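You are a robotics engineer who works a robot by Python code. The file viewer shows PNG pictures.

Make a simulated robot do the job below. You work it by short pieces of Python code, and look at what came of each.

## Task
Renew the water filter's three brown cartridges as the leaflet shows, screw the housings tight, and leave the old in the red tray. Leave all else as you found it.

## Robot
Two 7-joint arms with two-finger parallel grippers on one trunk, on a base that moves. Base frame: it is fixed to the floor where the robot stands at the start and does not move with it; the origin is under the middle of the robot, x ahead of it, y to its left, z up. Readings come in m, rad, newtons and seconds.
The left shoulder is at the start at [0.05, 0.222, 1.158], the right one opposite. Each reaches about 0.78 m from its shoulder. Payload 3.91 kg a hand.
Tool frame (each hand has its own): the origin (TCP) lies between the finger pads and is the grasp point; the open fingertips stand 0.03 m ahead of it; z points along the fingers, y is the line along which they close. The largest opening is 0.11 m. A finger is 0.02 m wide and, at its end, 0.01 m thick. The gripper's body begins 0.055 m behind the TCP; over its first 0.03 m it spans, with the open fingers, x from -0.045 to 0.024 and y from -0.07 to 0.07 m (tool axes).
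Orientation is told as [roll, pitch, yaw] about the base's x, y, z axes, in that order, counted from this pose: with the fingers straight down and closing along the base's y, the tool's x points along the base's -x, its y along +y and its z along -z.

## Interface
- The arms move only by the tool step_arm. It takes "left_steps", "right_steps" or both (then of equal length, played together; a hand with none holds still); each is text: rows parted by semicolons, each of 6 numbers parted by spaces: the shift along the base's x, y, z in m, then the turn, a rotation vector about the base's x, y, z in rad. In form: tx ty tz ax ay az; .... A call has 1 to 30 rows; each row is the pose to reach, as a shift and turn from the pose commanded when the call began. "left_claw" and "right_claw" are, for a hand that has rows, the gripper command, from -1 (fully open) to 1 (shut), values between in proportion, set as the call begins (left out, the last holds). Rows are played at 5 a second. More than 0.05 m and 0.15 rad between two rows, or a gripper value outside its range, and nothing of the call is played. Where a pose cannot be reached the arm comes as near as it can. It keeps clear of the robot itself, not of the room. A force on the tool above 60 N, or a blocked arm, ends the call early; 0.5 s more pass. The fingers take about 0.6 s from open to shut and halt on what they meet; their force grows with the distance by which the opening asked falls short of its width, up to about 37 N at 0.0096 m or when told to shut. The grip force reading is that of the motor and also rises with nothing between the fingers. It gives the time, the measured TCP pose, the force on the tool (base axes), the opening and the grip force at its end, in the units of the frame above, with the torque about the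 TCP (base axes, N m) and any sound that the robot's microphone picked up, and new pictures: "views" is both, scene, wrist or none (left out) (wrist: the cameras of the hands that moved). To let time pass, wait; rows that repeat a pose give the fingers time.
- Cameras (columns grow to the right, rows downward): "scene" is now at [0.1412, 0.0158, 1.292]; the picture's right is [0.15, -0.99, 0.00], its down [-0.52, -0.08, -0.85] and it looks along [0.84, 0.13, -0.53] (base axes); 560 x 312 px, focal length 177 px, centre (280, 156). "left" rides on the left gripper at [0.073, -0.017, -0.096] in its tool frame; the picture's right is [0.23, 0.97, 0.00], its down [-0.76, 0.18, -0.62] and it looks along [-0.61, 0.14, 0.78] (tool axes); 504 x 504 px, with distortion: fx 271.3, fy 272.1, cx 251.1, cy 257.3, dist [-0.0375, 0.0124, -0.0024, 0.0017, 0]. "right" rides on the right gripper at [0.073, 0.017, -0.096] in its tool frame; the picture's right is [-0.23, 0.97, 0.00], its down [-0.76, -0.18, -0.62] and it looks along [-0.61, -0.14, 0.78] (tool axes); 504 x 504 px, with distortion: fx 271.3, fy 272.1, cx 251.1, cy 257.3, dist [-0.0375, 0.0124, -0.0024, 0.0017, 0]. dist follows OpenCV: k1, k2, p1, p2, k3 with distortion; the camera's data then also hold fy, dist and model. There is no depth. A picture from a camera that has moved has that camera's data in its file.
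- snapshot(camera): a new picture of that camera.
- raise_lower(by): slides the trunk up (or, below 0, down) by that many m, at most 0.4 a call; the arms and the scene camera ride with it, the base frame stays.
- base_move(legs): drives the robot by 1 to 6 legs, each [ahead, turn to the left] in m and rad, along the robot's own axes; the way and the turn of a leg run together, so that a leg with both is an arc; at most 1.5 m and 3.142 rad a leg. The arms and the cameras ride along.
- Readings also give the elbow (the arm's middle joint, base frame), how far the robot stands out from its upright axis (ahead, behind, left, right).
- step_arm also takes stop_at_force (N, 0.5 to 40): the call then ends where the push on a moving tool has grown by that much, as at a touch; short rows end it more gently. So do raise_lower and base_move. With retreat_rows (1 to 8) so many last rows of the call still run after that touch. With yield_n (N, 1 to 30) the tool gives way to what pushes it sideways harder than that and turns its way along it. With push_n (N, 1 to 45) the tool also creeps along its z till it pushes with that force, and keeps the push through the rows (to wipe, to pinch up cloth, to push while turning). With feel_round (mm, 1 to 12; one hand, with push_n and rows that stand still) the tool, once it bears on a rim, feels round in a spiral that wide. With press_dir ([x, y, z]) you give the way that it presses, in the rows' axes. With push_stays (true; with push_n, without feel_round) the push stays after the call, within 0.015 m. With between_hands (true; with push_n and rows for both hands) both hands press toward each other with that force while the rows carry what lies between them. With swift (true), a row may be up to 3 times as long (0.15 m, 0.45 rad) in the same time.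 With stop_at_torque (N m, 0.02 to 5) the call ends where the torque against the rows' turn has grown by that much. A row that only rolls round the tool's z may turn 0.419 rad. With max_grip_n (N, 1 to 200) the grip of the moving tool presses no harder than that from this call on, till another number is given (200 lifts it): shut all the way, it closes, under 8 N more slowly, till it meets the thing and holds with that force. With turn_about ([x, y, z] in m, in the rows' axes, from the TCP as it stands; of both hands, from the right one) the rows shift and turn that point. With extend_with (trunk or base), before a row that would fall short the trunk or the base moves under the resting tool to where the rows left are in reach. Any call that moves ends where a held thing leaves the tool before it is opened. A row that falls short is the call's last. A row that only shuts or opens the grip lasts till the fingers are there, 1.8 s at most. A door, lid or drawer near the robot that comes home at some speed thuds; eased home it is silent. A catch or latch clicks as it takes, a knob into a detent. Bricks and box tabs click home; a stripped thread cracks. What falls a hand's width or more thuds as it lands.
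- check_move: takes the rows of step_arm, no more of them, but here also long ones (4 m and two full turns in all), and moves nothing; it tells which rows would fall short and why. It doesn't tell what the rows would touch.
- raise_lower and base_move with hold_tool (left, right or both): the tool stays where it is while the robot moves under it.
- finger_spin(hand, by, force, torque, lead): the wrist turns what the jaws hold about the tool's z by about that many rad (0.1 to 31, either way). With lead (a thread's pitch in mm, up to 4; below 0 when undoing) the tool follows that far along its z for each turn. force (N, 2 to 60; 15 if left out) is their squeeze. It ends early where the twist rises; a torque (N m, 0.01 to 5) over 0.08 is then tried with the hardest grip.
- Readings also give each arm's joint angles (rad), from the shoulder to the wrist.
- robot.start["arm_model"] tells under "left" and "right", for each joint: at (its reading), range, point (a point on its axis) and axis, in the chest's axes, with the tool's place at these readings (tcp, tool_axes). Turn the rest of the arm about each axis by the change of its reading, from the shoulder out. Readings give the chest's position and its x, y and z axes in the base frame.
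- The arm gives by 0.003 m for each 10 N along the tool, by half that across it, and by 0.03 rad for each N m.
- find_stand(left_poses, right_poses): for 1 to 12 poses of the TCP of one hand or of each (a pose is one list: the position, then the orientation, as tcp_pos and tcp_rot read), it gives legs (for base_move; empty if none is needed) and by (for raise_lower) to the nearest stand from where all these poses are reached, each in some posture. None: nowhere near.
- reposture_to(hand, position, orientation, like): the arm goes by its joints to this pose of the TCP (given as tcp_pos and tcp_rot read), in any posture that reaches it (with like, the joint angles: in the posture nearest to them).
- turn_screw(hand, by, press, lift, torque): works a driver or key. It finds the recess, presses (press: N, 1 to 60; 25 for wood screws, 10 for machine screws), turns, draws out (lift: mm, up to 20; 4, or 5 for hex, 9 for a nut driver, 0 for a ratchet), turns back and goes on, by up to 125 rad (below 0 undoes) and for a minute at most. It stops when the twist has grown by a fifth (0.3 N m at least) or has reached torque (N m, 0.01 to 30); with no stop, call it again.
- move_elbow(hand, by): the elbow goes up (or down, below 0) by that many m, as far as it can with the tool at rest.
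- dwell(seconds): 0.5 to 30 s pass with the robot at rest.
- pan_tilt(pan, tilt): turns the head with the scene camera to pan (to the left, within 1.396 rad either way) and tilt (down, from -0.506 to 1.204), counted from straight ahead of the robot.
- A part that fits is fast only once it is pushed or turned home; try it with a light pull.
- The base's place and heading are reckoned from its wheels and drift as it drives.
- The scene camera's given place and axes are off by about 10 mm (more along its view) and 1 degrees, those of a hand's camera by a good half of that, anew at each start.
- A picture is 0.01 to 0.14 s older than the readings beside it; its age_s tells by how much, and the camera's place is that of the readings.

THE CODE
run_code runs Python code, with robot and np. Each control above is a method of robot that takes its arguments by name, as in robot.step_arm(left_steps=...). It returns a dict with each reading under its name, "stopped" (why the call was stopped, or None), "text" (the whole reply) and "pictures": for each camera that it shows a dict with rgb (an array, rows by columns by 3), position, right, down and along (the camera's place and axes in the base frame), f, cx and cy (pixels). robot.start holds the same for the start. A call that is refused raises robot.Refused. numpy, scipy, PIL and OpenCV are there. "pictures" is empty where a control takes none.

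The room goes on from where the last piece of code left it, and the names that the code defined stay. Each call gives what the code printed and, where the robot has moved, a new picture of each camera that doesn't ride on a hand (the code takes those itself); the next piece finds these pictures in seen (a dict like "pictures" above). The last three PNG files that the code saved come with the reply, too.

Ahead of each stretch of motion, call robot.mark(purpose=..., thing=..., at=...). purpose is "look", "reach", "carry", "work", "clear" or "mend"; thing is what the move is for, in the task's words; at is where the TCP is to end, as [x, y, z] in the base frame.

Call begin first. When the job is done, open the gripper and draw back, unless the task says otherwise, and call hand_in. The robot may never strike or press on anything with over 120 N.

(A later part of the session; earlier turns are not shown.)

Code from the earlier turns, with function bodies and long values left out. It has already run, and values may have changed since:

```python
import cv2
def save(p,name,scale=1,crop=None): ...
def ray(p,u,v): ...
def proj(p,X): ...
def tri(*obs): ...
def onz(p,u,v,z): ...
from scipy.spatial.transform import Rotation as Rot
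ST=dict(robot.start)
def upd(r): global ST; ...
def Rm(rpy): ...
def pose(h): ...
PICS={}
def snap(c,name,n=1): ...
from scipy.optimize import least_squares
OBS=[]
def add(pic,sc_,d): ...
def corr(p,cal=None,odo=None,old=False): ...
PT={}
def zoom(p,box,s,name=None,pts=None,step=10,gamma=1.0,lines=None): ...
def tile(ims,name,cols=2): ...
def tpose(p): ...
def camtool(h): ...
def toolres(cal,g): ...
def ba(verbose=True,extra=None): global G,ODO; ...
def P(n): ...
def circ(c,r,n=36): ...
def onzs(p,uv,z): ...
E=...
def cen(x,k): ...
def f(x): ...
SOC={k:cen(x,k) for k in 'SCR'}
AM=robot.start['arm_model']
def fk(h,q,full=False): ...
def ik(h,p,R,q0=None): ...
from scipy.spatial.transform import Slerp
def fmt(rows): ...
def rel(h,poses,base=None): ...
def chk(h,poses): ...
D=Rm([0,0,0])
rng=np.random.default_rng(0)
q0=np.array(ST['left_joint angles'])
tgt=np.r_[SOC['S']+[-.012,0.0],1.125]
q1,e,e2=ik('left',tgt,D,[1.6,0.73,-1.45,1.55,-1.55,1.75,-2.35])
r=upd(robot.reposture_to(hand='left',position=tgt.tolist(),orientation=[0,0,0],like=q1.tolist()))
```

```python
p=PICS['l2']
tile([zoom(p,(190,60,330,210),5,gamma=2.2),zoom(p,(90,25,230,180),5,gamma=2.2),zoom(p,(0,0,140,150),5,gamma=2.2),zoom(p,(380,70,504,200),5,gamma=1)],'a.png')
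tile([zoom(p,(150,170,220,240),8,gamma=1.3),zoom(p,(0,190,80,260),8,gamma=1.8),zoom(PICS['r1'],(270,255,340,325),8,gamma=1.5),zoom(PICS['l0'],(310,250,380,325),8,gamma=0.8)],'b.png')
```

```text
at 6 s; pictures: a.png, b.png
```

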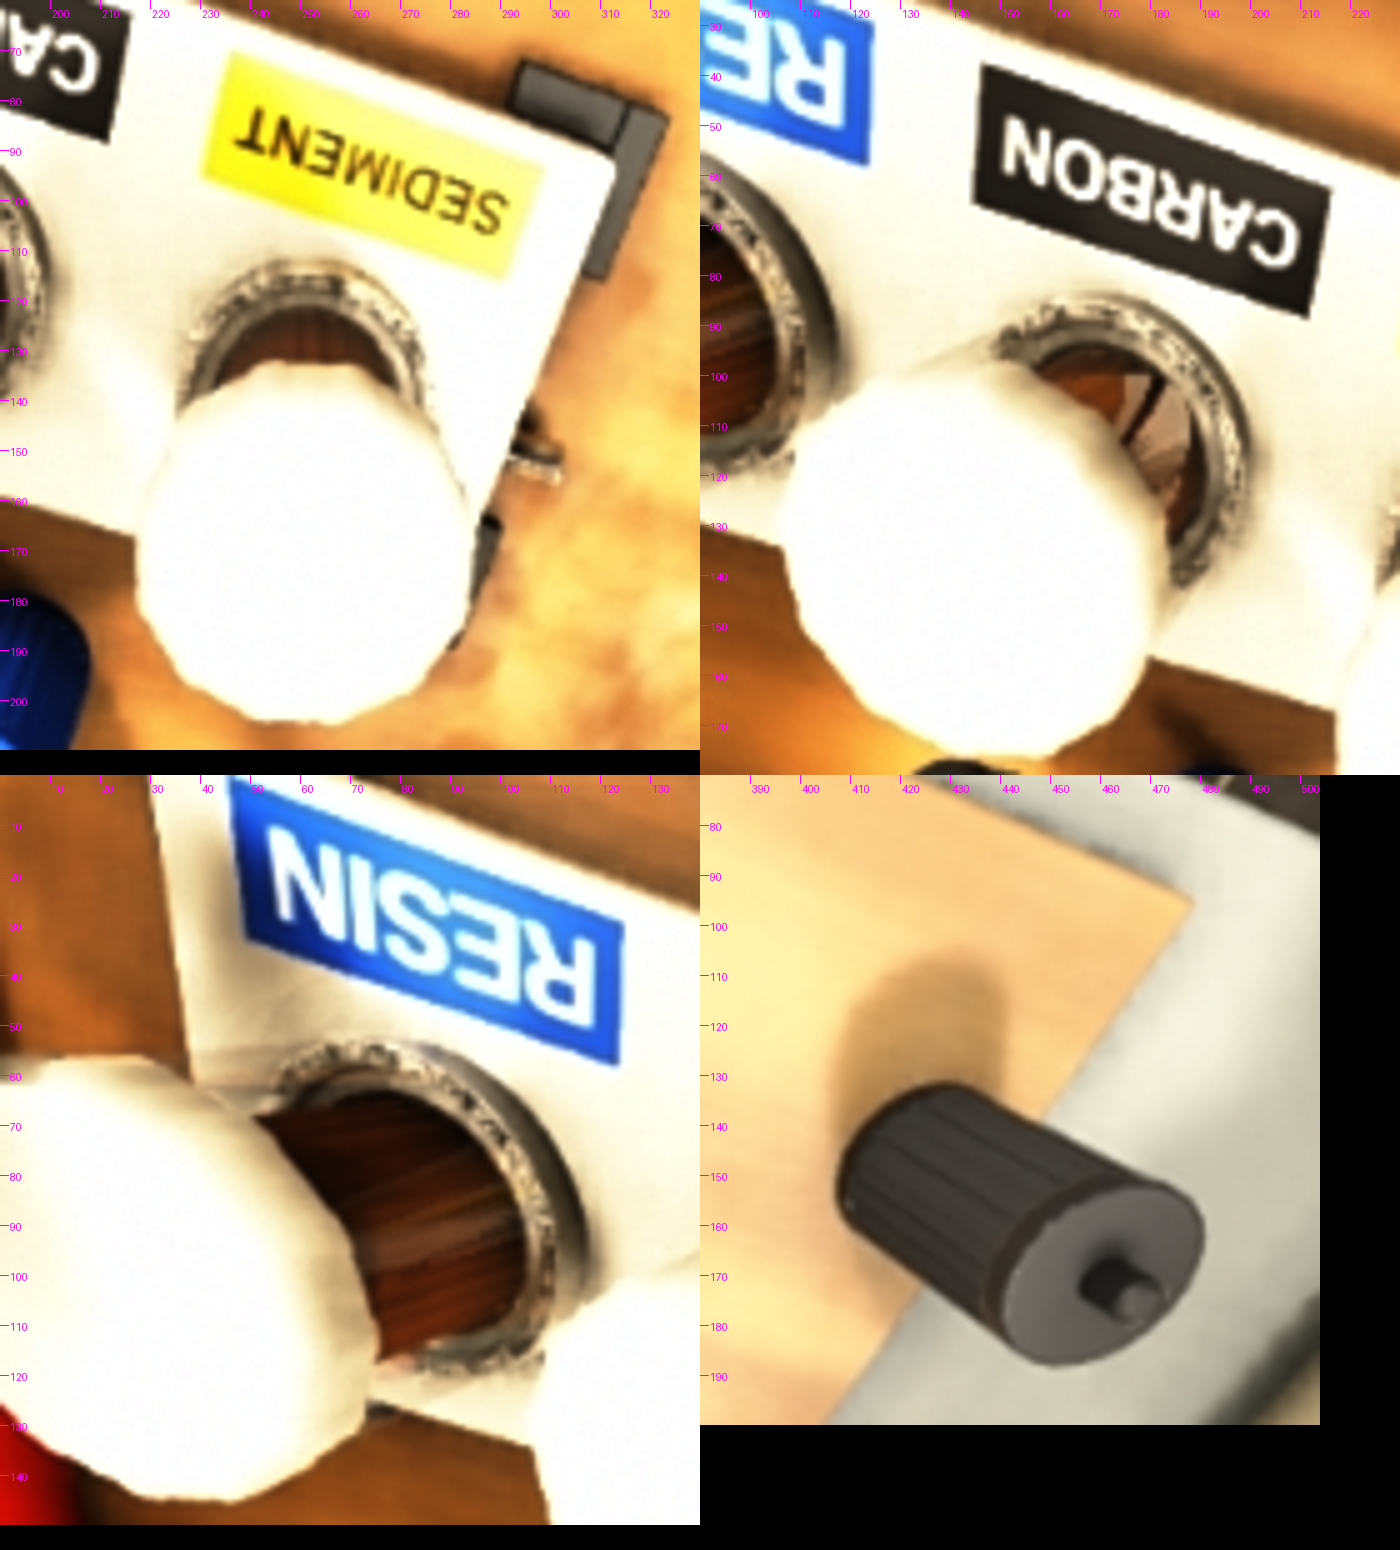

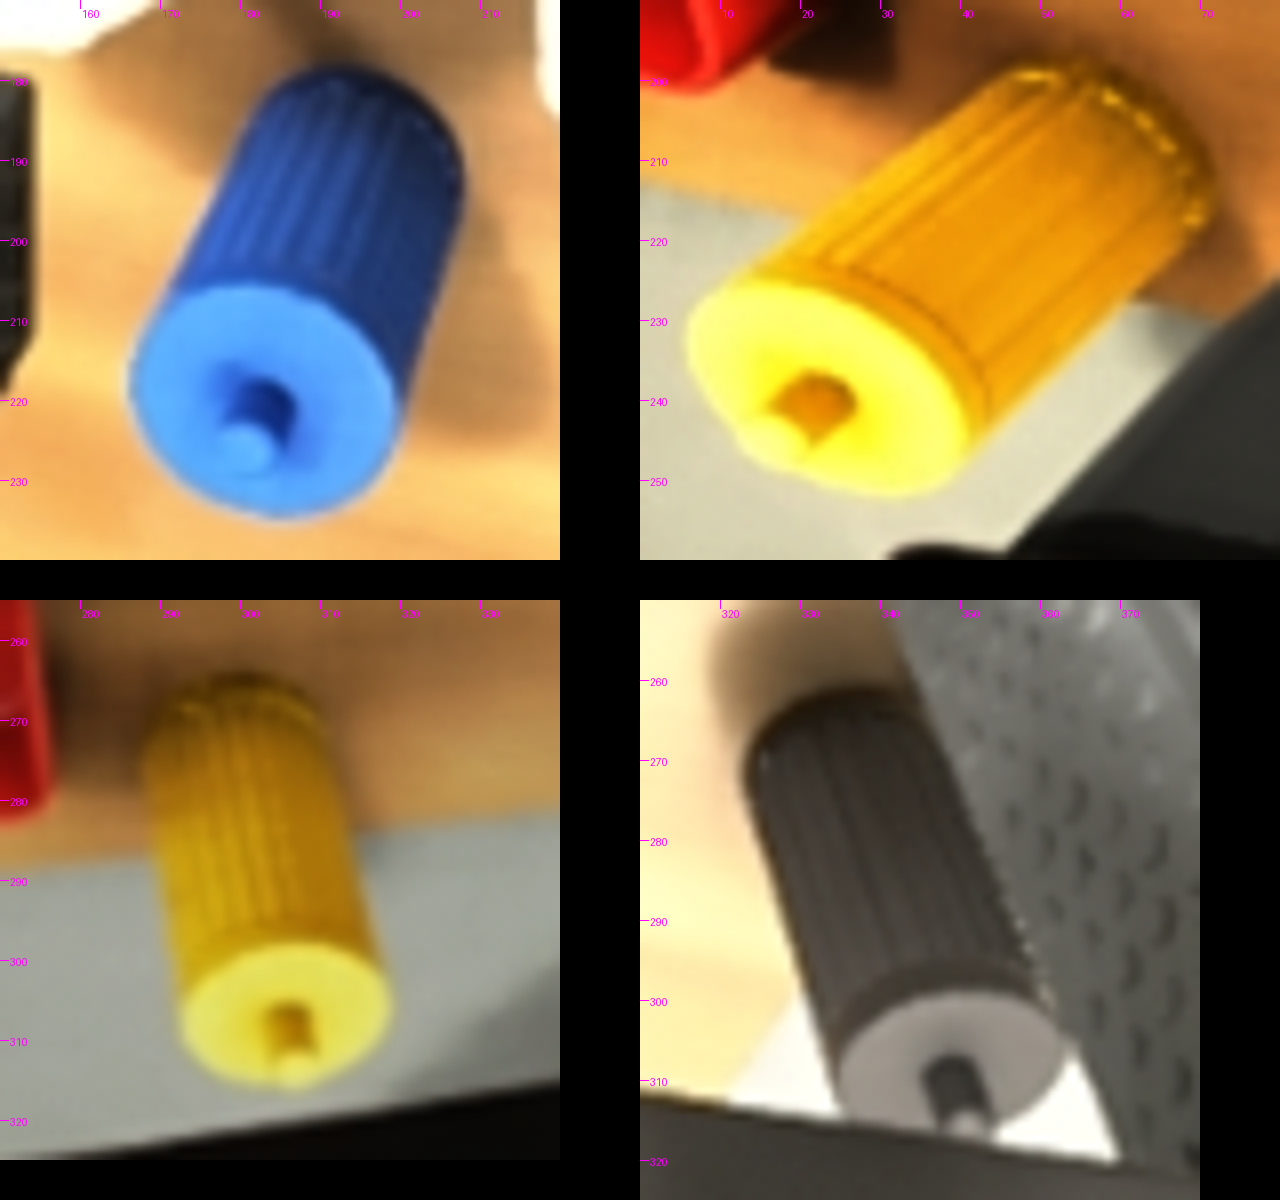

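```python
OBS[:]=[o for o in OBS if not((o[0]=='l0' and o[1] in('SNR','SNL','SFL','SFR','Ktop')) or (o[0]=='l1' and o[1] in('SNL','SFL','SFR','SNR')) or (o[0]=='r1' and o[1]=='Ytop'))]
add('l2',1,dict(SNR=(236.2,70.2),SNL=(299,93.4),SFL=(290.8,116.4),SFR=(230.2,95.2),CNR=(146.2,37.2),CNL=(216.6,62.6),CFL=(211.8,88.8),CFR=(144.2,65.4),RNL=(124.8,29.6),RFL=(123.8,58.4),RFR=(49,32.6),RNR=(45.8,0.2),BNL=(479,95.4),BFL=(339.5,292.8),PFL=(277.5,190),
 Ktop=(459.8,170),Btop=(183,220.2),Ytop=(23.3,238.2)))
OBS[:]=[o for o in OBS if not(o[0]=='l2' and o[1]=='PFL')]
add('r1',1,dict(Ytop=(305.7,306.6)));add('l0',1,dict(Ktop=(349.1,308.5)));add('l1',1,dict(SFR=(173.6,195.8),SFL=(230,210.4),SNL=(234.5,193.5)))
add('s1',1,dict(Btop=(251.6,168)))
ba()
E+=[('l2','S','top',[(216.7,176),(220,188),(228,198),(236,201),(250,204.5),(265,201.5),(277,193),(284,180)]),
('l2','C','top',[(107,136),(113,154),(123,166),(134,173),(149,177),(162,175),(174,167),(179,158)]),
('l2','R','top',[(1,127),(14,138),(30,144),(46,145),(60,140)]),
('l2','S','low',[(232,138),(243,132.6),(252,132.4),(262,133.5),(272,139)]),
('l2','C','low',[(152,98.5),(162,104),(174,114),(182,127)]),
('l2','R','low',[(12,56.5),(26,56),(40,62),(54,72),(66,87),(73,105)]),
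('l2','S','sock',[(232,121),(240,114),(251,111.5),(262,114),(270,121)]),
('l2','C','sock',[(170,83.3),(182,85.5),(192,93),(199,105),(200,116)]),
('l2','R','sock',[(86,53),(98,59),(108,68),(115,80),(118,96)])]
zpl=PT['CFL'][2]
def f(x):
    out=[]
    for pn,k,w,uv in E:
        z,r=dict(top=(x[4],x[5]),sock=(zpl,x[6]),low=(x[7],x[5]))[w]
        out.append((np.linalg.norm(onzs(P(pn),uv,z)[:,:2]-cen(x,k),axis=1)-r)*(0.4 if pn[0]=='s' else 1))
    return np.concatenate(out)
s=least_squares(f,[.567,.13,.07,.09,1.0,.027,.028,.98]);x=s.x;print(x.round(4),(s.fun*1000).round(1))
SOC={k:cen(x,k) for k in 'SCR'};print(SOC)
print(onzs(P('l2'),E[-9][3],x[4])[:,:2]-SOC['S'])
```

```text
scene [ 0.0188 -0.0027  0.0154 -0.0219  0.0026  0.0161] [0.0024 0.0029 0.0017 0.0061 0.0039 0.0031]
left [-0.0009  0.0024 -0.0049  0.0005 -0.0077  0.0046] [0.0004 0.0008 0.0008 0.0041 0.0024 0.0016]
right [ 0.0009 -0.0024  0.0054 -0.006  -0.0074  0.0076] [0.0004 0.0008 0.0008 0.0042 0.0023 0.0015]
odo [0.001  0.0006 0.0004] G [ 0.0094  0.03    0.0232 -0.0623  0.0453  0.0248]
tool res [ 0.2  0.9  0.6 -0.1 -0.4  0.  -0.6  0.6 -0.2  0.2  0.1 -0.3  0.1 -0.1 -0.  -0.4  0.3 -0.5 -0.3  0.3 -0.8 -0.9  0.3 -0.1  0.  -0.1  0.  -0.3  0.1  0.1 -0.
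  0.8 -0.1  0. ]
BFL [0.8146 0.4442 0.8673] [0.0034 0.0024 0.0023]
BNL [0.477  0.4675 0.8674] [0.0012 0.0019 0.0022]
BNR [ 0.422  -0.2276  0.8673] [0.0013 0.0016 0.0022]
Btop [0.6694 0.1576 0.9487] [0.0024 0.0009 0.0034]
CFL [0.5359 0.1671 0.8948] [0.0011 0.0006 0.0017]
CFR [0.5309 0.0975 0.8949] [0.001  0.0006 0.0017]
CNL [0.5129 0.1685 0.8949] [0.001  0.0006 0.0017]
CNR [0.5078 0.0994 0.8949] [0.001  0.0005 0.0017]
Ktop [0.5429 0.4376 0.9494] [0.0012 0.002  0.0023]
PFR [ 0.6031 -0.0138  0.8933] [0.0035 0.001  0.0052]
RFL [0.5289 0.0774 0.8949] [0.001  0.0006 0.0017]
RFR [0.5241 0.0076 0.8949] [0.0011 0.0007 0.0017]
RNL [0.5059 0.0787 0.8947] [0.001  0.0006 0.0017]
RNR [0.5007 0.0098 0.8948] [0.001  0.0006 0.0017]
SFL [0.5432 0.257  0.8948] [0.0011 0.0008 0.0017]
SFR [0.5376 0.1877 0.8949] [0.0011 0.0006 0.0017]
SNL [0.5199 0.2584 0.8948] [0.001  0.0008 0.0017]
SNR [0.5147 0.1893 0.8948] [0.001  0.0006 0.0017]
Ytop [ 0.7411 -0.0407  0.9494] [0.002  0.001  0.0023]
brR [ 0.4819 -0.0149  0.8761] [0.0016 0.0009 0.0044]
l0 rms 0.36 []
l1 rms 0.33 []
l2 rms 0.32 []
r0 rms 0.31 []
r1 rms 0.26 []
s0 rms 0.62 [('BFL', [-2.0, -0.3])]
s1 rms 0.36 [('Ktop', [0.3, 1.5])]
[0.5697 0.1295 0.0821 0.0901 1.0036 0.0282 0.0295 0.9804] [ 1.8  0.7  0.1  0.1 -0.9 -1.3 -2.5 -0.8 -0.6 -0.7  0.8 -2.2 -0.2  0.3 -0.1 -0.3 -1.8 -0.9 -0.9 -2.5 -1.6 -0.  -0.3  0.1  0.9 -0.1 -0.4 -0.9 -0.7  0.3  0.
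 -0.7 -1.3 -1.3 -0.   0.7  0.6  0.  -0.1  1.4 -0.2 -0.4 -0.2 -0.5 -0.2  0.5  0.1 -0.7  1.   0.   0.6  1.1  0.2  0.1  0.8  1.3  0.4 -0.4  0.5  1.   0.7 -0.1
  0.5  0.6  0.3  0.7  1.   1.  -0.9 -0.9 -0.7  0.   0.6 -0.7 -0.3 -0.  -0.1  0.1  0.4  1.3  1.7 -1.   0.2 -0.1  0.8  3.4  0.8  0.9  0.3  1.   1.3 -0.1 -1.
 -0.6  0.1  1.   0.8 -0.1 -0.2 -0.8 -1.4 -0.2  0.2 -0.1 -0.1 -0.6 -0.1  0.8  1.1  0.9 -0.4  0.1  0.1  0.7  0.6  0.3]
{'S': array([0.57706451, 0.21929201]), 'C': array([0.56966823, 0.1294538 ]), 'R': array([0.56227195, 0.0396156 ])}
[[ 0.00697533 -0.02808062]
 [ 0.01708373 -0.02367148]
 [ 0.02491416 -0.0152119 ]
 [ 0.026218   -0.00766374]
 [ 0.026818    0.0054159 ]
 [ 0.02089319  0.01795848]
 [ 0.01056026  0.02621774]
 [-0.00228869  0.0287313 ]]
at 6 s; pictures: none, as the robot has not moved
```

```python
def claw(g): return float(np.clip(1-g/0.055,-1,1))
CMD={}
def cur(h): return CMD.get(h) or pose(h)
def path(h,wps,v=0.035,w=0.13,blend=0.025,n=None,slow_end=True,start=None):
    """rounded polyline through waypoints (p,R), eased at both ends"""
    W=[start or cur(h)]+[(np.array(p,float),R) for p,R in wps]
    Ps=np.array([p for p,_ in W]);Rs=Rot.from_matrix([R for _,R in W])
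    seg=np.array([max(np.linalg.norm(Ps[i+1]-Ps[i]),(Rs[i+1]*Rs[i].inv()).magnitude()*v/w,1e-5) for i in range(len(W)-1)])
    s=np.r_[0,np.cumsum(seg)];Lh=s[-1];sl=Slerp(s,Rs)
    def at(t):
        b=min(blend,t,Lh-t)
        tt=np.clip(t+np.linspace(-b,b,15),0,Lh)
        return np.array([np.interp(tt,s,Ps[:,k]).mean() for k in range(3)]),sl(tt).mean().as_matrix()
    if n is None: n=max(2,int(np.ceil(Lh/v))+2)
    n=min(n,30)
    prof=np.ones(n);prof[0]=0.5
    if slow_end and n>2: prof[-1]=0.3;prof[-2]=0.65
    ts=np.clip(np.cumsum(prof)/prof.sum()*Lh,0,Lh)
    return [at(t) for t in ts]
def brief(r,h):
    print('t',r['time'],h,'pos',r[h+'_tcp_pos'],'rot',r[h+'_tcp_rot'],'F',r[h+'_force'],'T',r[h+'_wrist_torque'],'gap',r[h+'_finger_gap'],'gf',r[h+'_finger_force'],'q',r[h+'_joint angles'],'stopped:',r['stopped'])
    std=('time','left_','right_','trunk','robot x','stands','chest','head')
    ex=[l for l in r['text'].split('\n') if not l.startswith(std)]
    if ex: print('   >>',ex)
def play(h,poses,gap=None,check=True,**kw):
    rows=rel(h,poses,cur(h))
    if check:
        t=robot.check_move(**{h+'_steps':fmt(rows)})['text']
        if 'every row' not in t: raise RuntimeError(t)
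    a={h+'_steps':fmt(rows)}
    if gap is not None: a[h+'_claw']=claw(gap)
    r=upd(robot.step_arm(**a,**kw))
    if r['stopped'] or any(k in kw for k in('push_n','yield_n')): CMD.pop(h,None)
    else: CMD[h]=poses[-1]
    brief(r,h);return r
def go(h,wps,gap=None,v=0.035,blend=0.025,n=None,**kw): return play(h,path(h,wps,v=v,blend=blend,n=n),gap,**kw)
def grip(h,gap,n=2,**kw): return play(h,[cur(h)]*n,gap,check=False,**kw)
SOC['S']=np.array([0.5765,0.2193])
CMD['left']=(tgt,D)
r=go('left',[(np.r_[SOC['S'],1.06],D),(np.r_[SOC['S'],0.996],D)],gap=0.075,v=0.03)
snap('left','l3',3)
q=P('l3');zoom(PICS['l3'],(100,130,400,330),4,'a.png',pts=np.r_[proj(q,circ([*SOC['S'],1.0036],.0282)),proj(q,circ([*SOC['S'],zpl],.0295))],gamma=1.5)
```

```text
t 8.0 left pos [0.5768, 0.2197, 0.9974] rot [0.001, 0.002, 0.001] F [0.3, 0.1, 0.3] T [0.02, 0.01, -0.01] gap 0.0751 gf 0.0 q [1.635, 0.756, -1.566, 1.555, -1.524, 1.623, -2.34] stopped: None
   >> ["left joints allow a turn about the tool's z of: [0.524, -5.236]"]
at 8 s; pictures: scene, a.png
```

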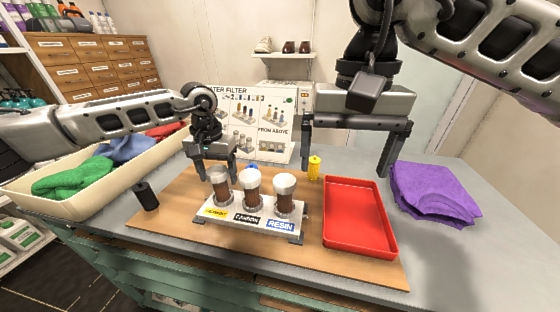

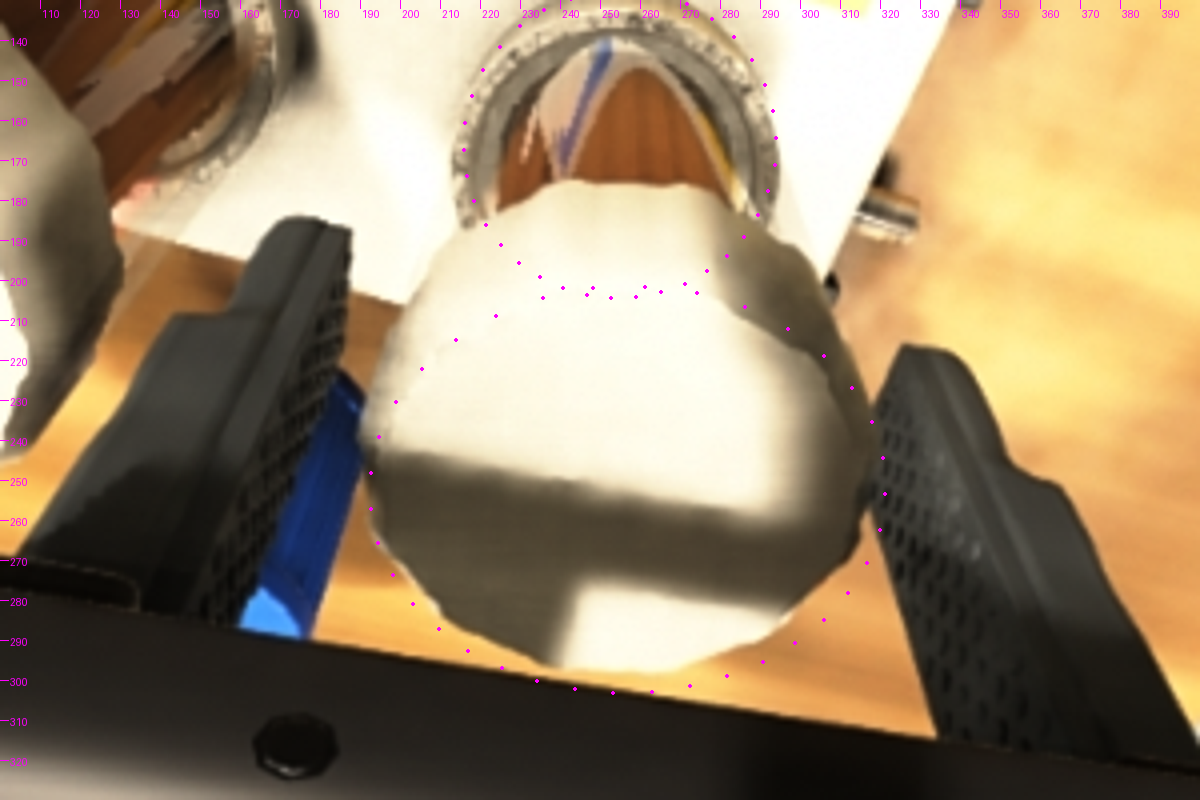

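```python
p=PICS['l3'];q=P('l3')
zoom(p,(0,0,380,190),4,'a.png',gamma=2.0,pts=proj(q,np.array([PT[k] for k in PT])))
zoom(p,(180,120,330,310),7,'b.png',gamma=3.0)
```

```text
at 8 s; pictures: a.png, b.png
```

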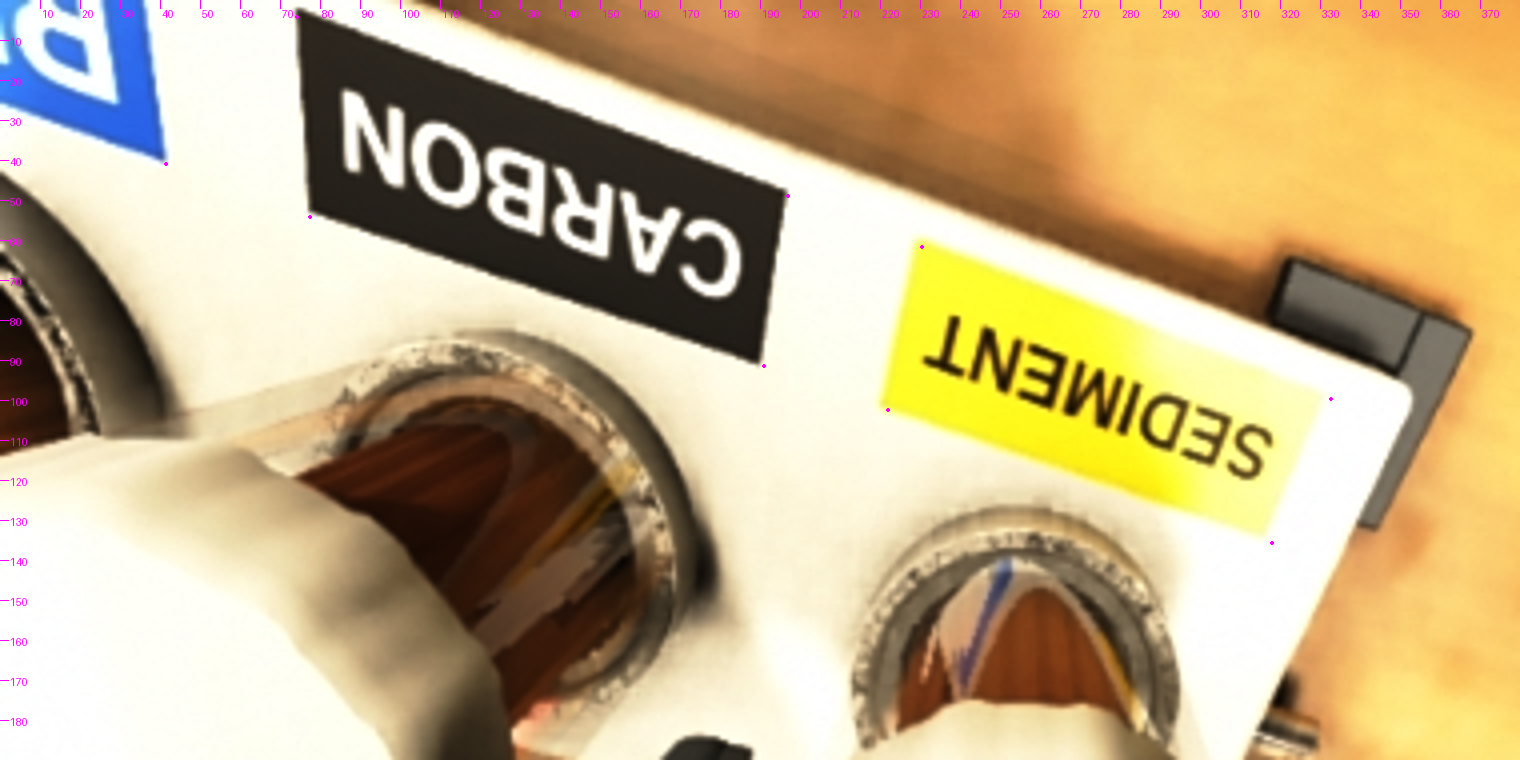

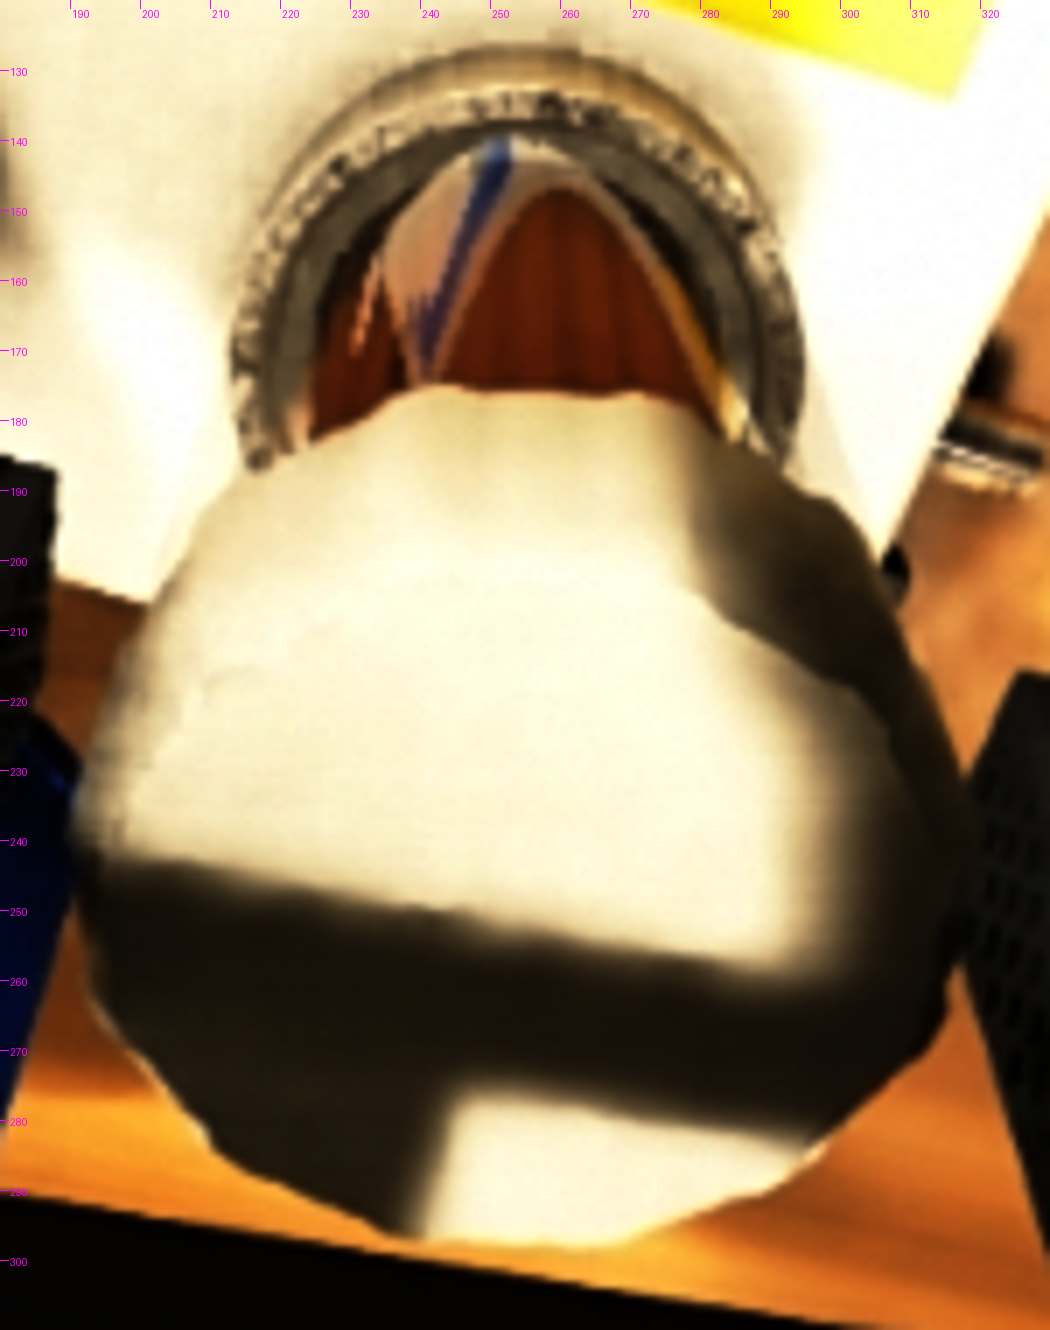

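```python
add('l3',1,dict(CNR=(74,2),CNL=(197,47.5),CFL=(190.3,91.2),CFR=(77.2,53),RFL=(41.3,40.5),SNR=(229,59.3),SFR=(220,101),SFL=(316.3,134.5),SNL=(331,97.5)))
ba()
zpl=PT['CFL'][2]
E+=[('l3','S','top',[(192,260),(199,271),(210,284),(222,290),(237,297),(252,297.5),(266,298),(279,293),(291,289),(303,278),(313,268),(283,208.5),(300,217),(308,229),(212,217),(201,229)]),
('l3','S','low',[(210,192),(225,183),(240,175),(256,176),(274,176),(287,185),(299,192)]),
('l3','S','sock',[(222,143),(232,133),(243,128),(255,126),(268,128),(280,136),(290,148)]),
('l3','C','sock',[(120,82),(135,84),(150,92),(163,106),(171,122),(174,140)])]
def f(x):
    out=[]
    for pn,k,w,uv in E:
        z,r=dict(top=(x[4],x[5]),sock=(zpl,x[6]),low=(x[7],x[5]))[w]
        out.append((np.linalg.norm(onzs(P(pn),uv,z)[:,:2]-cen(x,k),axis=1)-r)*(0.3 if pn[0]=='s' else 2 if pn=='l3' else 1))
    return np.concatenate(out)
s=least_squares(f,[.567,.13,.07,.09,1.0,.027,.028,.98]);x=s.x;print(x.round(4),(s.fun*1000).round(1)[-36:])
print({k:cen(x,k) for k in 'SCR'})
def fitc(X,r=None):
    X=X[:,:2]
    if r is None: s=least_squares(lambda c:np.linalg.norm(X-c[:2],axis=1)-c[2],[*X.mean(0),.02])
    else: s=least_squares(lambda c:np.linalg.norm(X-c[:2],axis=1)-r,X.mean(0))
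    return s.x.round(4),round(float(np.sqrt((s.fun**2).mean())),5)
for z in(1.0,1.002,1.004): print(z,fitc(onzs(P('l3'),E[-4][3],z)))
```

```text
scene [ 0.0191 -0.0028  0.0151 -0.0234  0.0025  0.0165] [0.0024 0.0029 0.0017 0.006  0.0039 0.0031]
left [-0.0011  0.0028 -0.0049  0.0033 -0.0072  0.0054] [0.0003 0.0008 0.0008 0.0035 0.0021 0.0016]
right [ 0.0011 -0.002   0.0055 -0.0034 -0.0087  0.0071] [0.0003 0.0008 0.0008 0.0036 0.0021 0.0015]
odo [0.0009 0.0005 0.0003] G [ 0.0094  0.03    0.0229 -0.0623  0.0454  0.0249]
tool res [ 0.2  0.8  0.7 -0.  -0.3 -0.  -0.6  0.6 -0.3  0.3  0.1 -0.3  0.1 -0.2 -0.  -0.5  0.5 -0.5 -0.1  0.3 -0.5 -0.9  0.3 -0.1  0.1 -0.2 -0.1 -0.4 -0.   0.2  0.
  0.9 -0.1  0. ]
BFL [0.8135 0.4435 0.8668] [0.0031 0.0022 0.0022]
BNL [0.4764 0.4676 0.8669] [0.0011 0.0017 0.0021]
BNR [ 0.4212 -0.2283  0.8669] [0.0012 0.0015 0.0021]
Btop [0.6692 0.1574 0.9477] [0.0023 0.0008 0.0034]
CFL [0.5357 0.167  0.894 ] [0.0009 0.0005 0.0015]
CFR [0.5305 0.0972 0.8941] [0.0008 0.0005 0.0015]
CNL [0.5124 0.1685 0.8941] [0.0008 0.0005 0.0015]
CNR [0.507  0.0991 0.8941] [0.0008 0.0005 0.0014]
Ktop [0.5426 0.4377 0.9487] [0.0012 0.0018 0.0022]
PFR [ 0.6028 -0.0142  0.8923] [0.0035 0.0009 0.0053]
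RFL [0.5287 0.0771 0.8941] [0.0009 0.0006 0.0015]
RFR [0.5236 0.0072 0.8941] [0.0009 0.0006 0.0015]
RNL [0.5054 0.0784 0.894 ] [0.0009 0.0006 0.0015]
RNR [0.5002 0.0093 0.8941] [0.0009 0.0006 0.0015]
SFL [0.5429 0.2567 0.894 ] [0.0008 0.0007 0.0015]
SFR [0.5372 0.1873 0.8942] [0.0008 0.0005 0.0015]
SNL [0.5192 0.2579 0.894 ] [0.0008 0.0007 0.0015]
SNR [0.514  0.1888 0.8942] [0.0008 0.0005 0.0015]
Ytop [ 0.741  -0.0412  0.9482] [0.0018 0.001  0.002 ]
brR [ 0.4813 -0.0153  0.8753] [0.0015 0.0008 0.0044]
l0 rms 0.41 []
l1 rms 0.36 []
l2 rms 0.3 []
l3 rms 0.31 []
r0 rms 0.38 []
r1 rms 0.29 []
s0 rms 0.62 [('BFL', [-2.0, -0.3])]
s1 rms 0.36 [('Ktop', [0.3, 1.5])]
[0.5696 0.129  0.0776 0.0901 1.0023 0.0276 0.0297 0.9781] [ 1.5 -0.6 -0.3 -2.3 -0.2 -2.3 -0.3 -2.7 -0.7 -2.1  0.5 -2.9 -1.4 -2.8 -2.5 -2.3  2.1 -0.1  1.8 -0.7  2.1 -0.3  2.1 -0.6 -0.3 -0.4  0.3  1.   0.2  1.4  0.3
  0.8  0.7 -0.2 -0.9 -0.8]
{'S': array([0.57657104, 0.21878754]), 'C': array([0.5695851 , 0.12899599]), 'R': array([0.56259916, 0.03920444])}
1.0 (array([0.5786, 0.2191, 0.0275]), 0.00061)
1.002 (array([0.5771, 0.2187, 0.027 ]), 0.0006)
1.004 (array([0.5756, 0.2183, 0.0264]), 0.00059)
at 8 s; pictures: none, as the robot has not moved
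```

```python
robot.mark(purpose='work',thing='sediment housing',at=[*SOC['S'],1.003])
r=upd(robot.finger_spin(hand='left',by=-15,force=25,torque=2.0,lead=-3));CMD.pop('left',None)
print(r['text'])
snap('left','l4',2);save(PICS['l4'],'l.png',2)
snap('scene','s4',2);zoom(PICS['s4'],(150,110,340,260),6,'s.png',step=0)
```

```text
time: 67.0
left_tcp_pos: [0.5758, 0.2188, 1.0058]
left_tcp_rot: [-0.003, -0.002, 2.433]
left_force: [0.5, 0.4, 0.4]
left_mean force: [0.0, -0.1, -0.01]
left_wrist_torque: [0.0, 0.01, -0.03]
left_finger_gap: 0.0736
left_finger_force: 0.0
left_joint angles: [1.447, 0.735, -1.267, 1.567, -1.669, 1.792, 0.098]
left_elbow: [0.3661, 0.4065, 1.1324]
right_tcp_pos: [0.4824, -0.0652, 1.1355]
right_tcp_rot: [0.001, 0.002, 0.001]
right_force: [-0.7, 0.1, -0.6]
right_mean force: [0.15, -0.12, -0.07]
right_wrist_torque: [-0.01, 0.02, 0.04]
right_finger_gap: 0.1101
right_finger_force: 0.0
right_joint angles: [1.758, 0.403, -1.236, 1.695, -1.333, 1.946, -1.775]
right_elbow: [0.4118, -0.3213, 1.2174]
trunk travel left (down, up): [-0.399, 0.084]
robot x, y, heading: [0.0809, -0.0002, -0.003]
stands out: [0.584, 0.293, 0.477, 0.387]
chest position: [0.0828, -0.0013, 1.1564]
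chest axes: [[1.0, 0.0012, 0.0], [-0.0012, 1.0, 0.0], [0.0, 0.0, 1.0]]
head pan, tilt: [0.155, 0.559]
fingers rolled: -14.992
strokes: 6
at 67 s; pictures: scene, l.png, s.png
```

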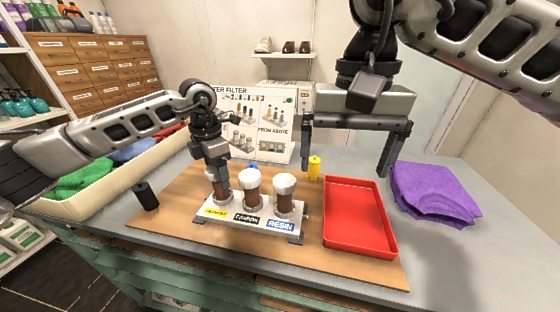

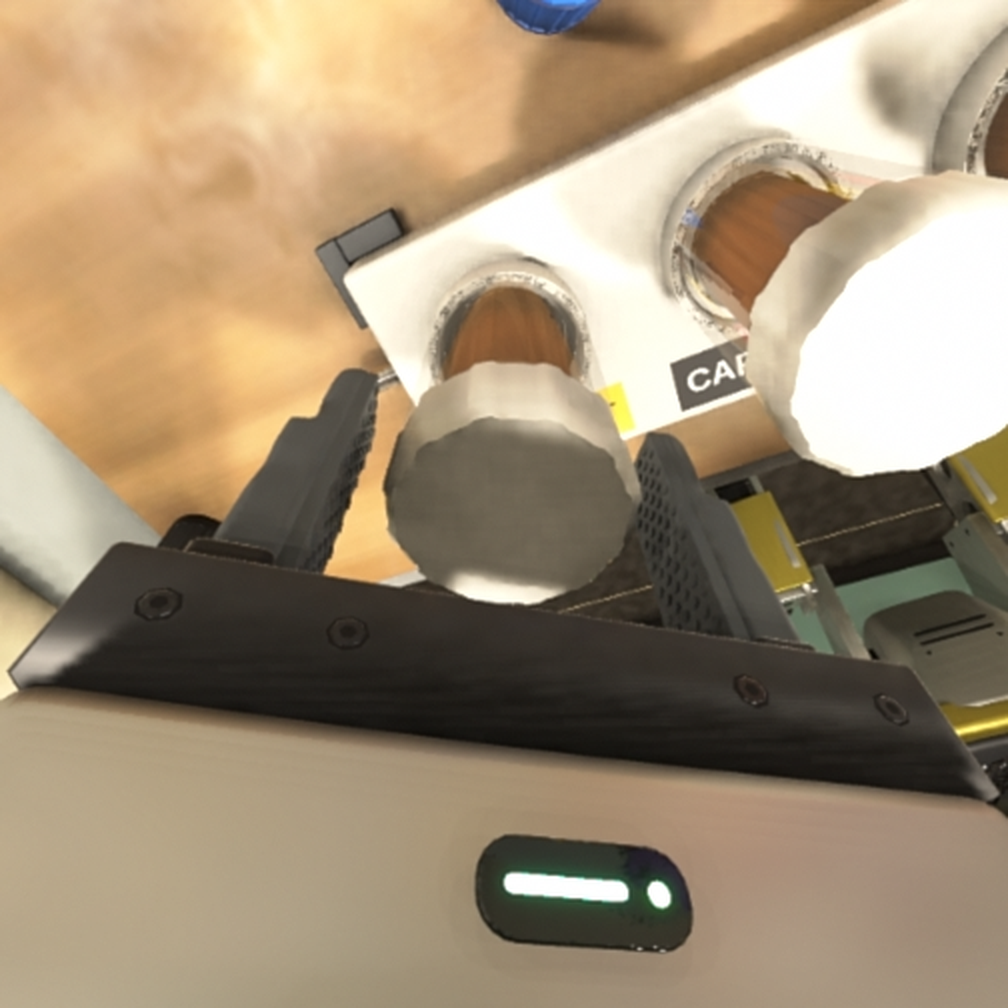

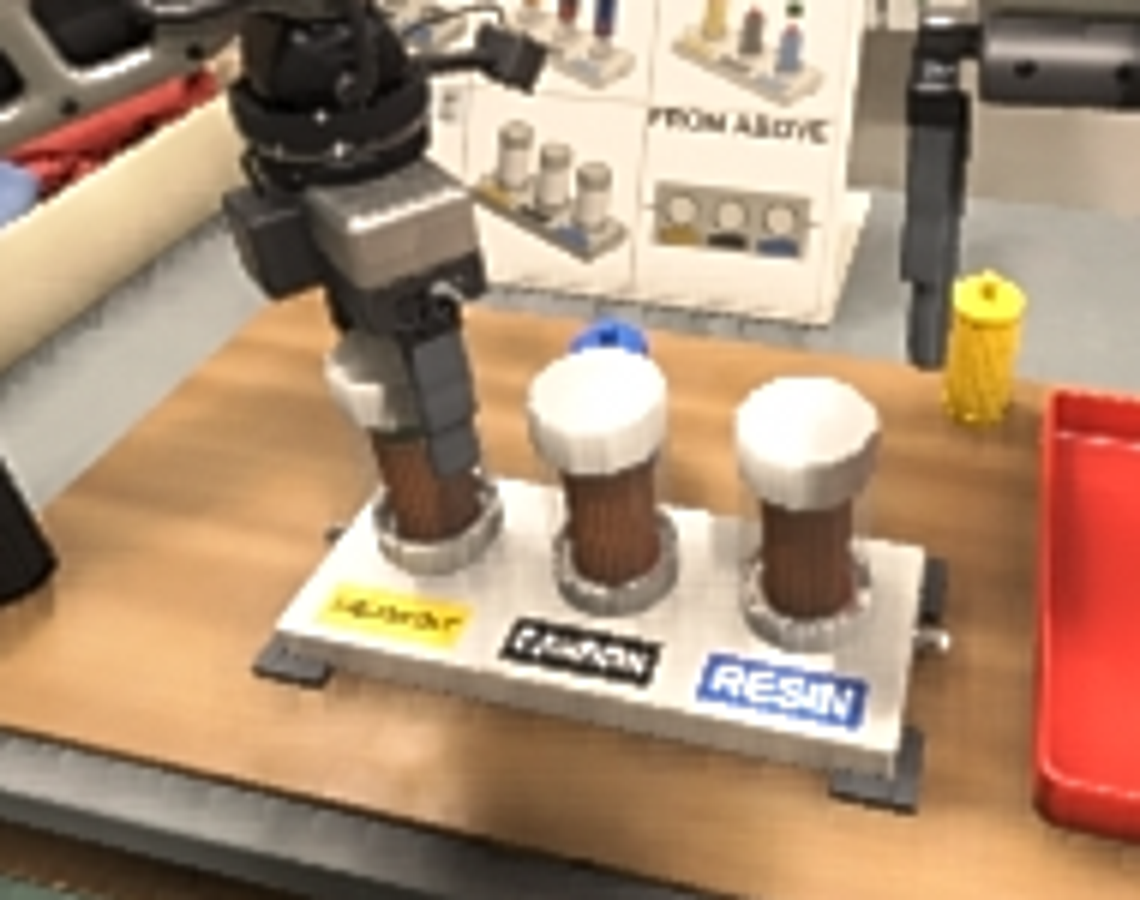

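```python
p=PICS['l4'];q=P('l4')
zoom(p,(180,120,330,310),7,'b.png',gamma=1.0,pts=np.r_[proj(q,circ([.5766,.2188,1.0105],.0272)),proj(q,circ([.5766,.2188,zpl],.0297))])
pts=[(193.5,248),(196,265),(203,277),(222,292),(240,299),(262,302),(283,298),(301,287),(311,273),(319,252),(315,239),(303,226),(288,215),(268,211),(248,209),(225,213),(207,222),(197,237)]
for z in(1.008,1.010,1.012,1.014): print(z,fitc(onzs(q,pts,z)))
```

```text
1.008 (array([0.5708, 0.22  , 0.0279]), 0.00082)
1.01 (array([0.5722, 0.2193, 0.0274]), 0.00081)
1.012 (array([0.5737, 0.2185, 0.0268]), 0.00079)
1.014 (array([0.5752, 0.2178, 0.0262]), 0.00077)
at 67 s; pictures: b.png
```

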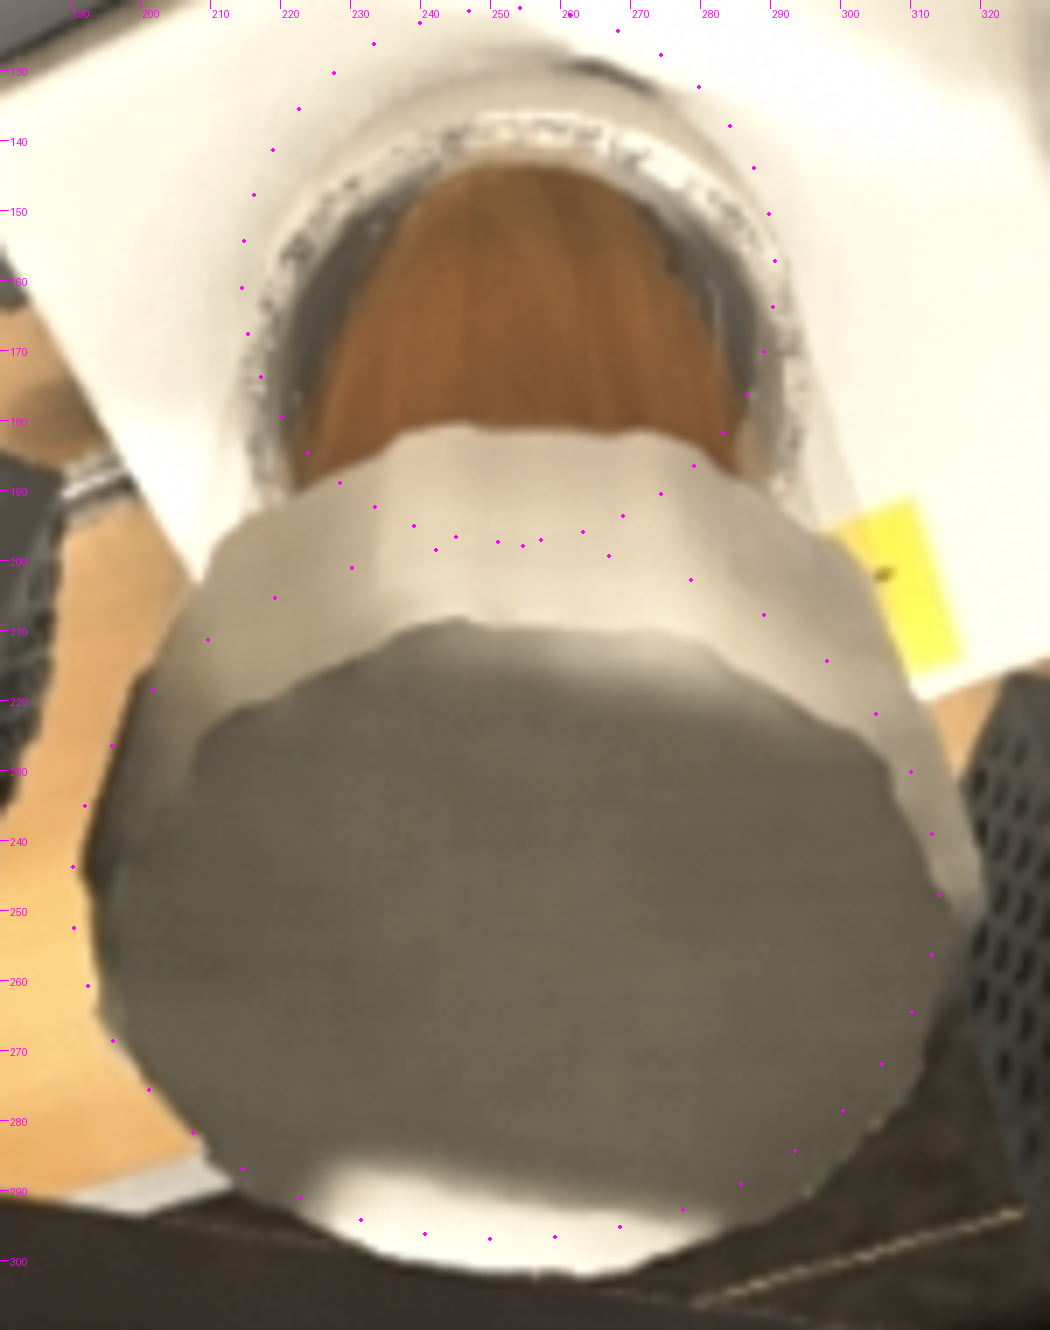

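```python
def shift(a,b,box):
    A=cv2.cvtColor(a['rgb'],cv2.COLOR_RGB2GRAY).astype(np.float32);B=cv2.cvtColor(b['rgb'],cv2.COLOR_RGB2GRAY).astype(np.float32)
    W=np.array([[1,0,box[0]],[0,1,box[1]]],np.float32)
    cc,W=cv2.findTransformECC(A[box[1]:box[3],box[0]:box[2]],B,W,cv2.MOTION_TRANSLATION,(3,100,1e-6),None,1)
    return round(cc,3),(W[:,2]-box[:2]).round(2)
for n,b in dict(sed=(198,205,232,222),carb=(230,210,264,228),resin=(264,216,300,236),trayc=(318,230,345,255),boardc=(395,275,420,298),black=(125,180,165,215),leaf=(255,125,290,160),brL=(190,212,210,228),brR=(285,232,308,250)).items(): print(n,shift(PICS['s1'],PICS['s4'],b))
print(PICS['s1']['position'],PICS['s4']['position'],PICS['s1']['along'],PICS['s4']['along'])
zoom(p,(140,0,504,230),4,'a.png',gamma=1.6,pts=np.r_[proj(q,np.array([PT[k] for k in PT])),proj(q,circ([.5696,.129,zpl],.0297)),proj(q,circ([*PT['Btop'][:2],.8668],.018))])
print(p['position'],p['along'],p['right'],tpose(p))
```

```text
sed (0.944, array([-0.17, -0.15]))
carb (0.954, array([-0.08, -0.14]))
resin (0.973, array([-0.1 , -0.21]))
trayc (0.995, array([ 0.25, -0.05]))
boardc (0.992, array([0.38, 0.06]))
black (0.953, array([-0.37, -0.35]))
leaf (0.99, array([ 0.03, -0.16]))
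brL (0.957, array([-0.27,  0.07]))
brR (0.991, array([-0.12, -0.15]))
[0.2238 0.0157 1.292 ] [0.2245 0.0157 1.2908] [ 0.8378  0.1316 -0.5298] [ 0.8376  0.1316 -0.5302]
[0.6405 0.1835 1.0997] [-0.5535  0.291  -0.7804] [-0.4612 -0.8873 -0.0037] (array([0.5758, 0.2188, 1.0058]), array([[ 0.75927696, -0.65076748,  0.00043375],
       [-0.65076455, -0.75927116,  0.00357936],
       [-0.002     , -0.00299999, -0.9999935 ]]))
at 67 s; pictures: a.png
```

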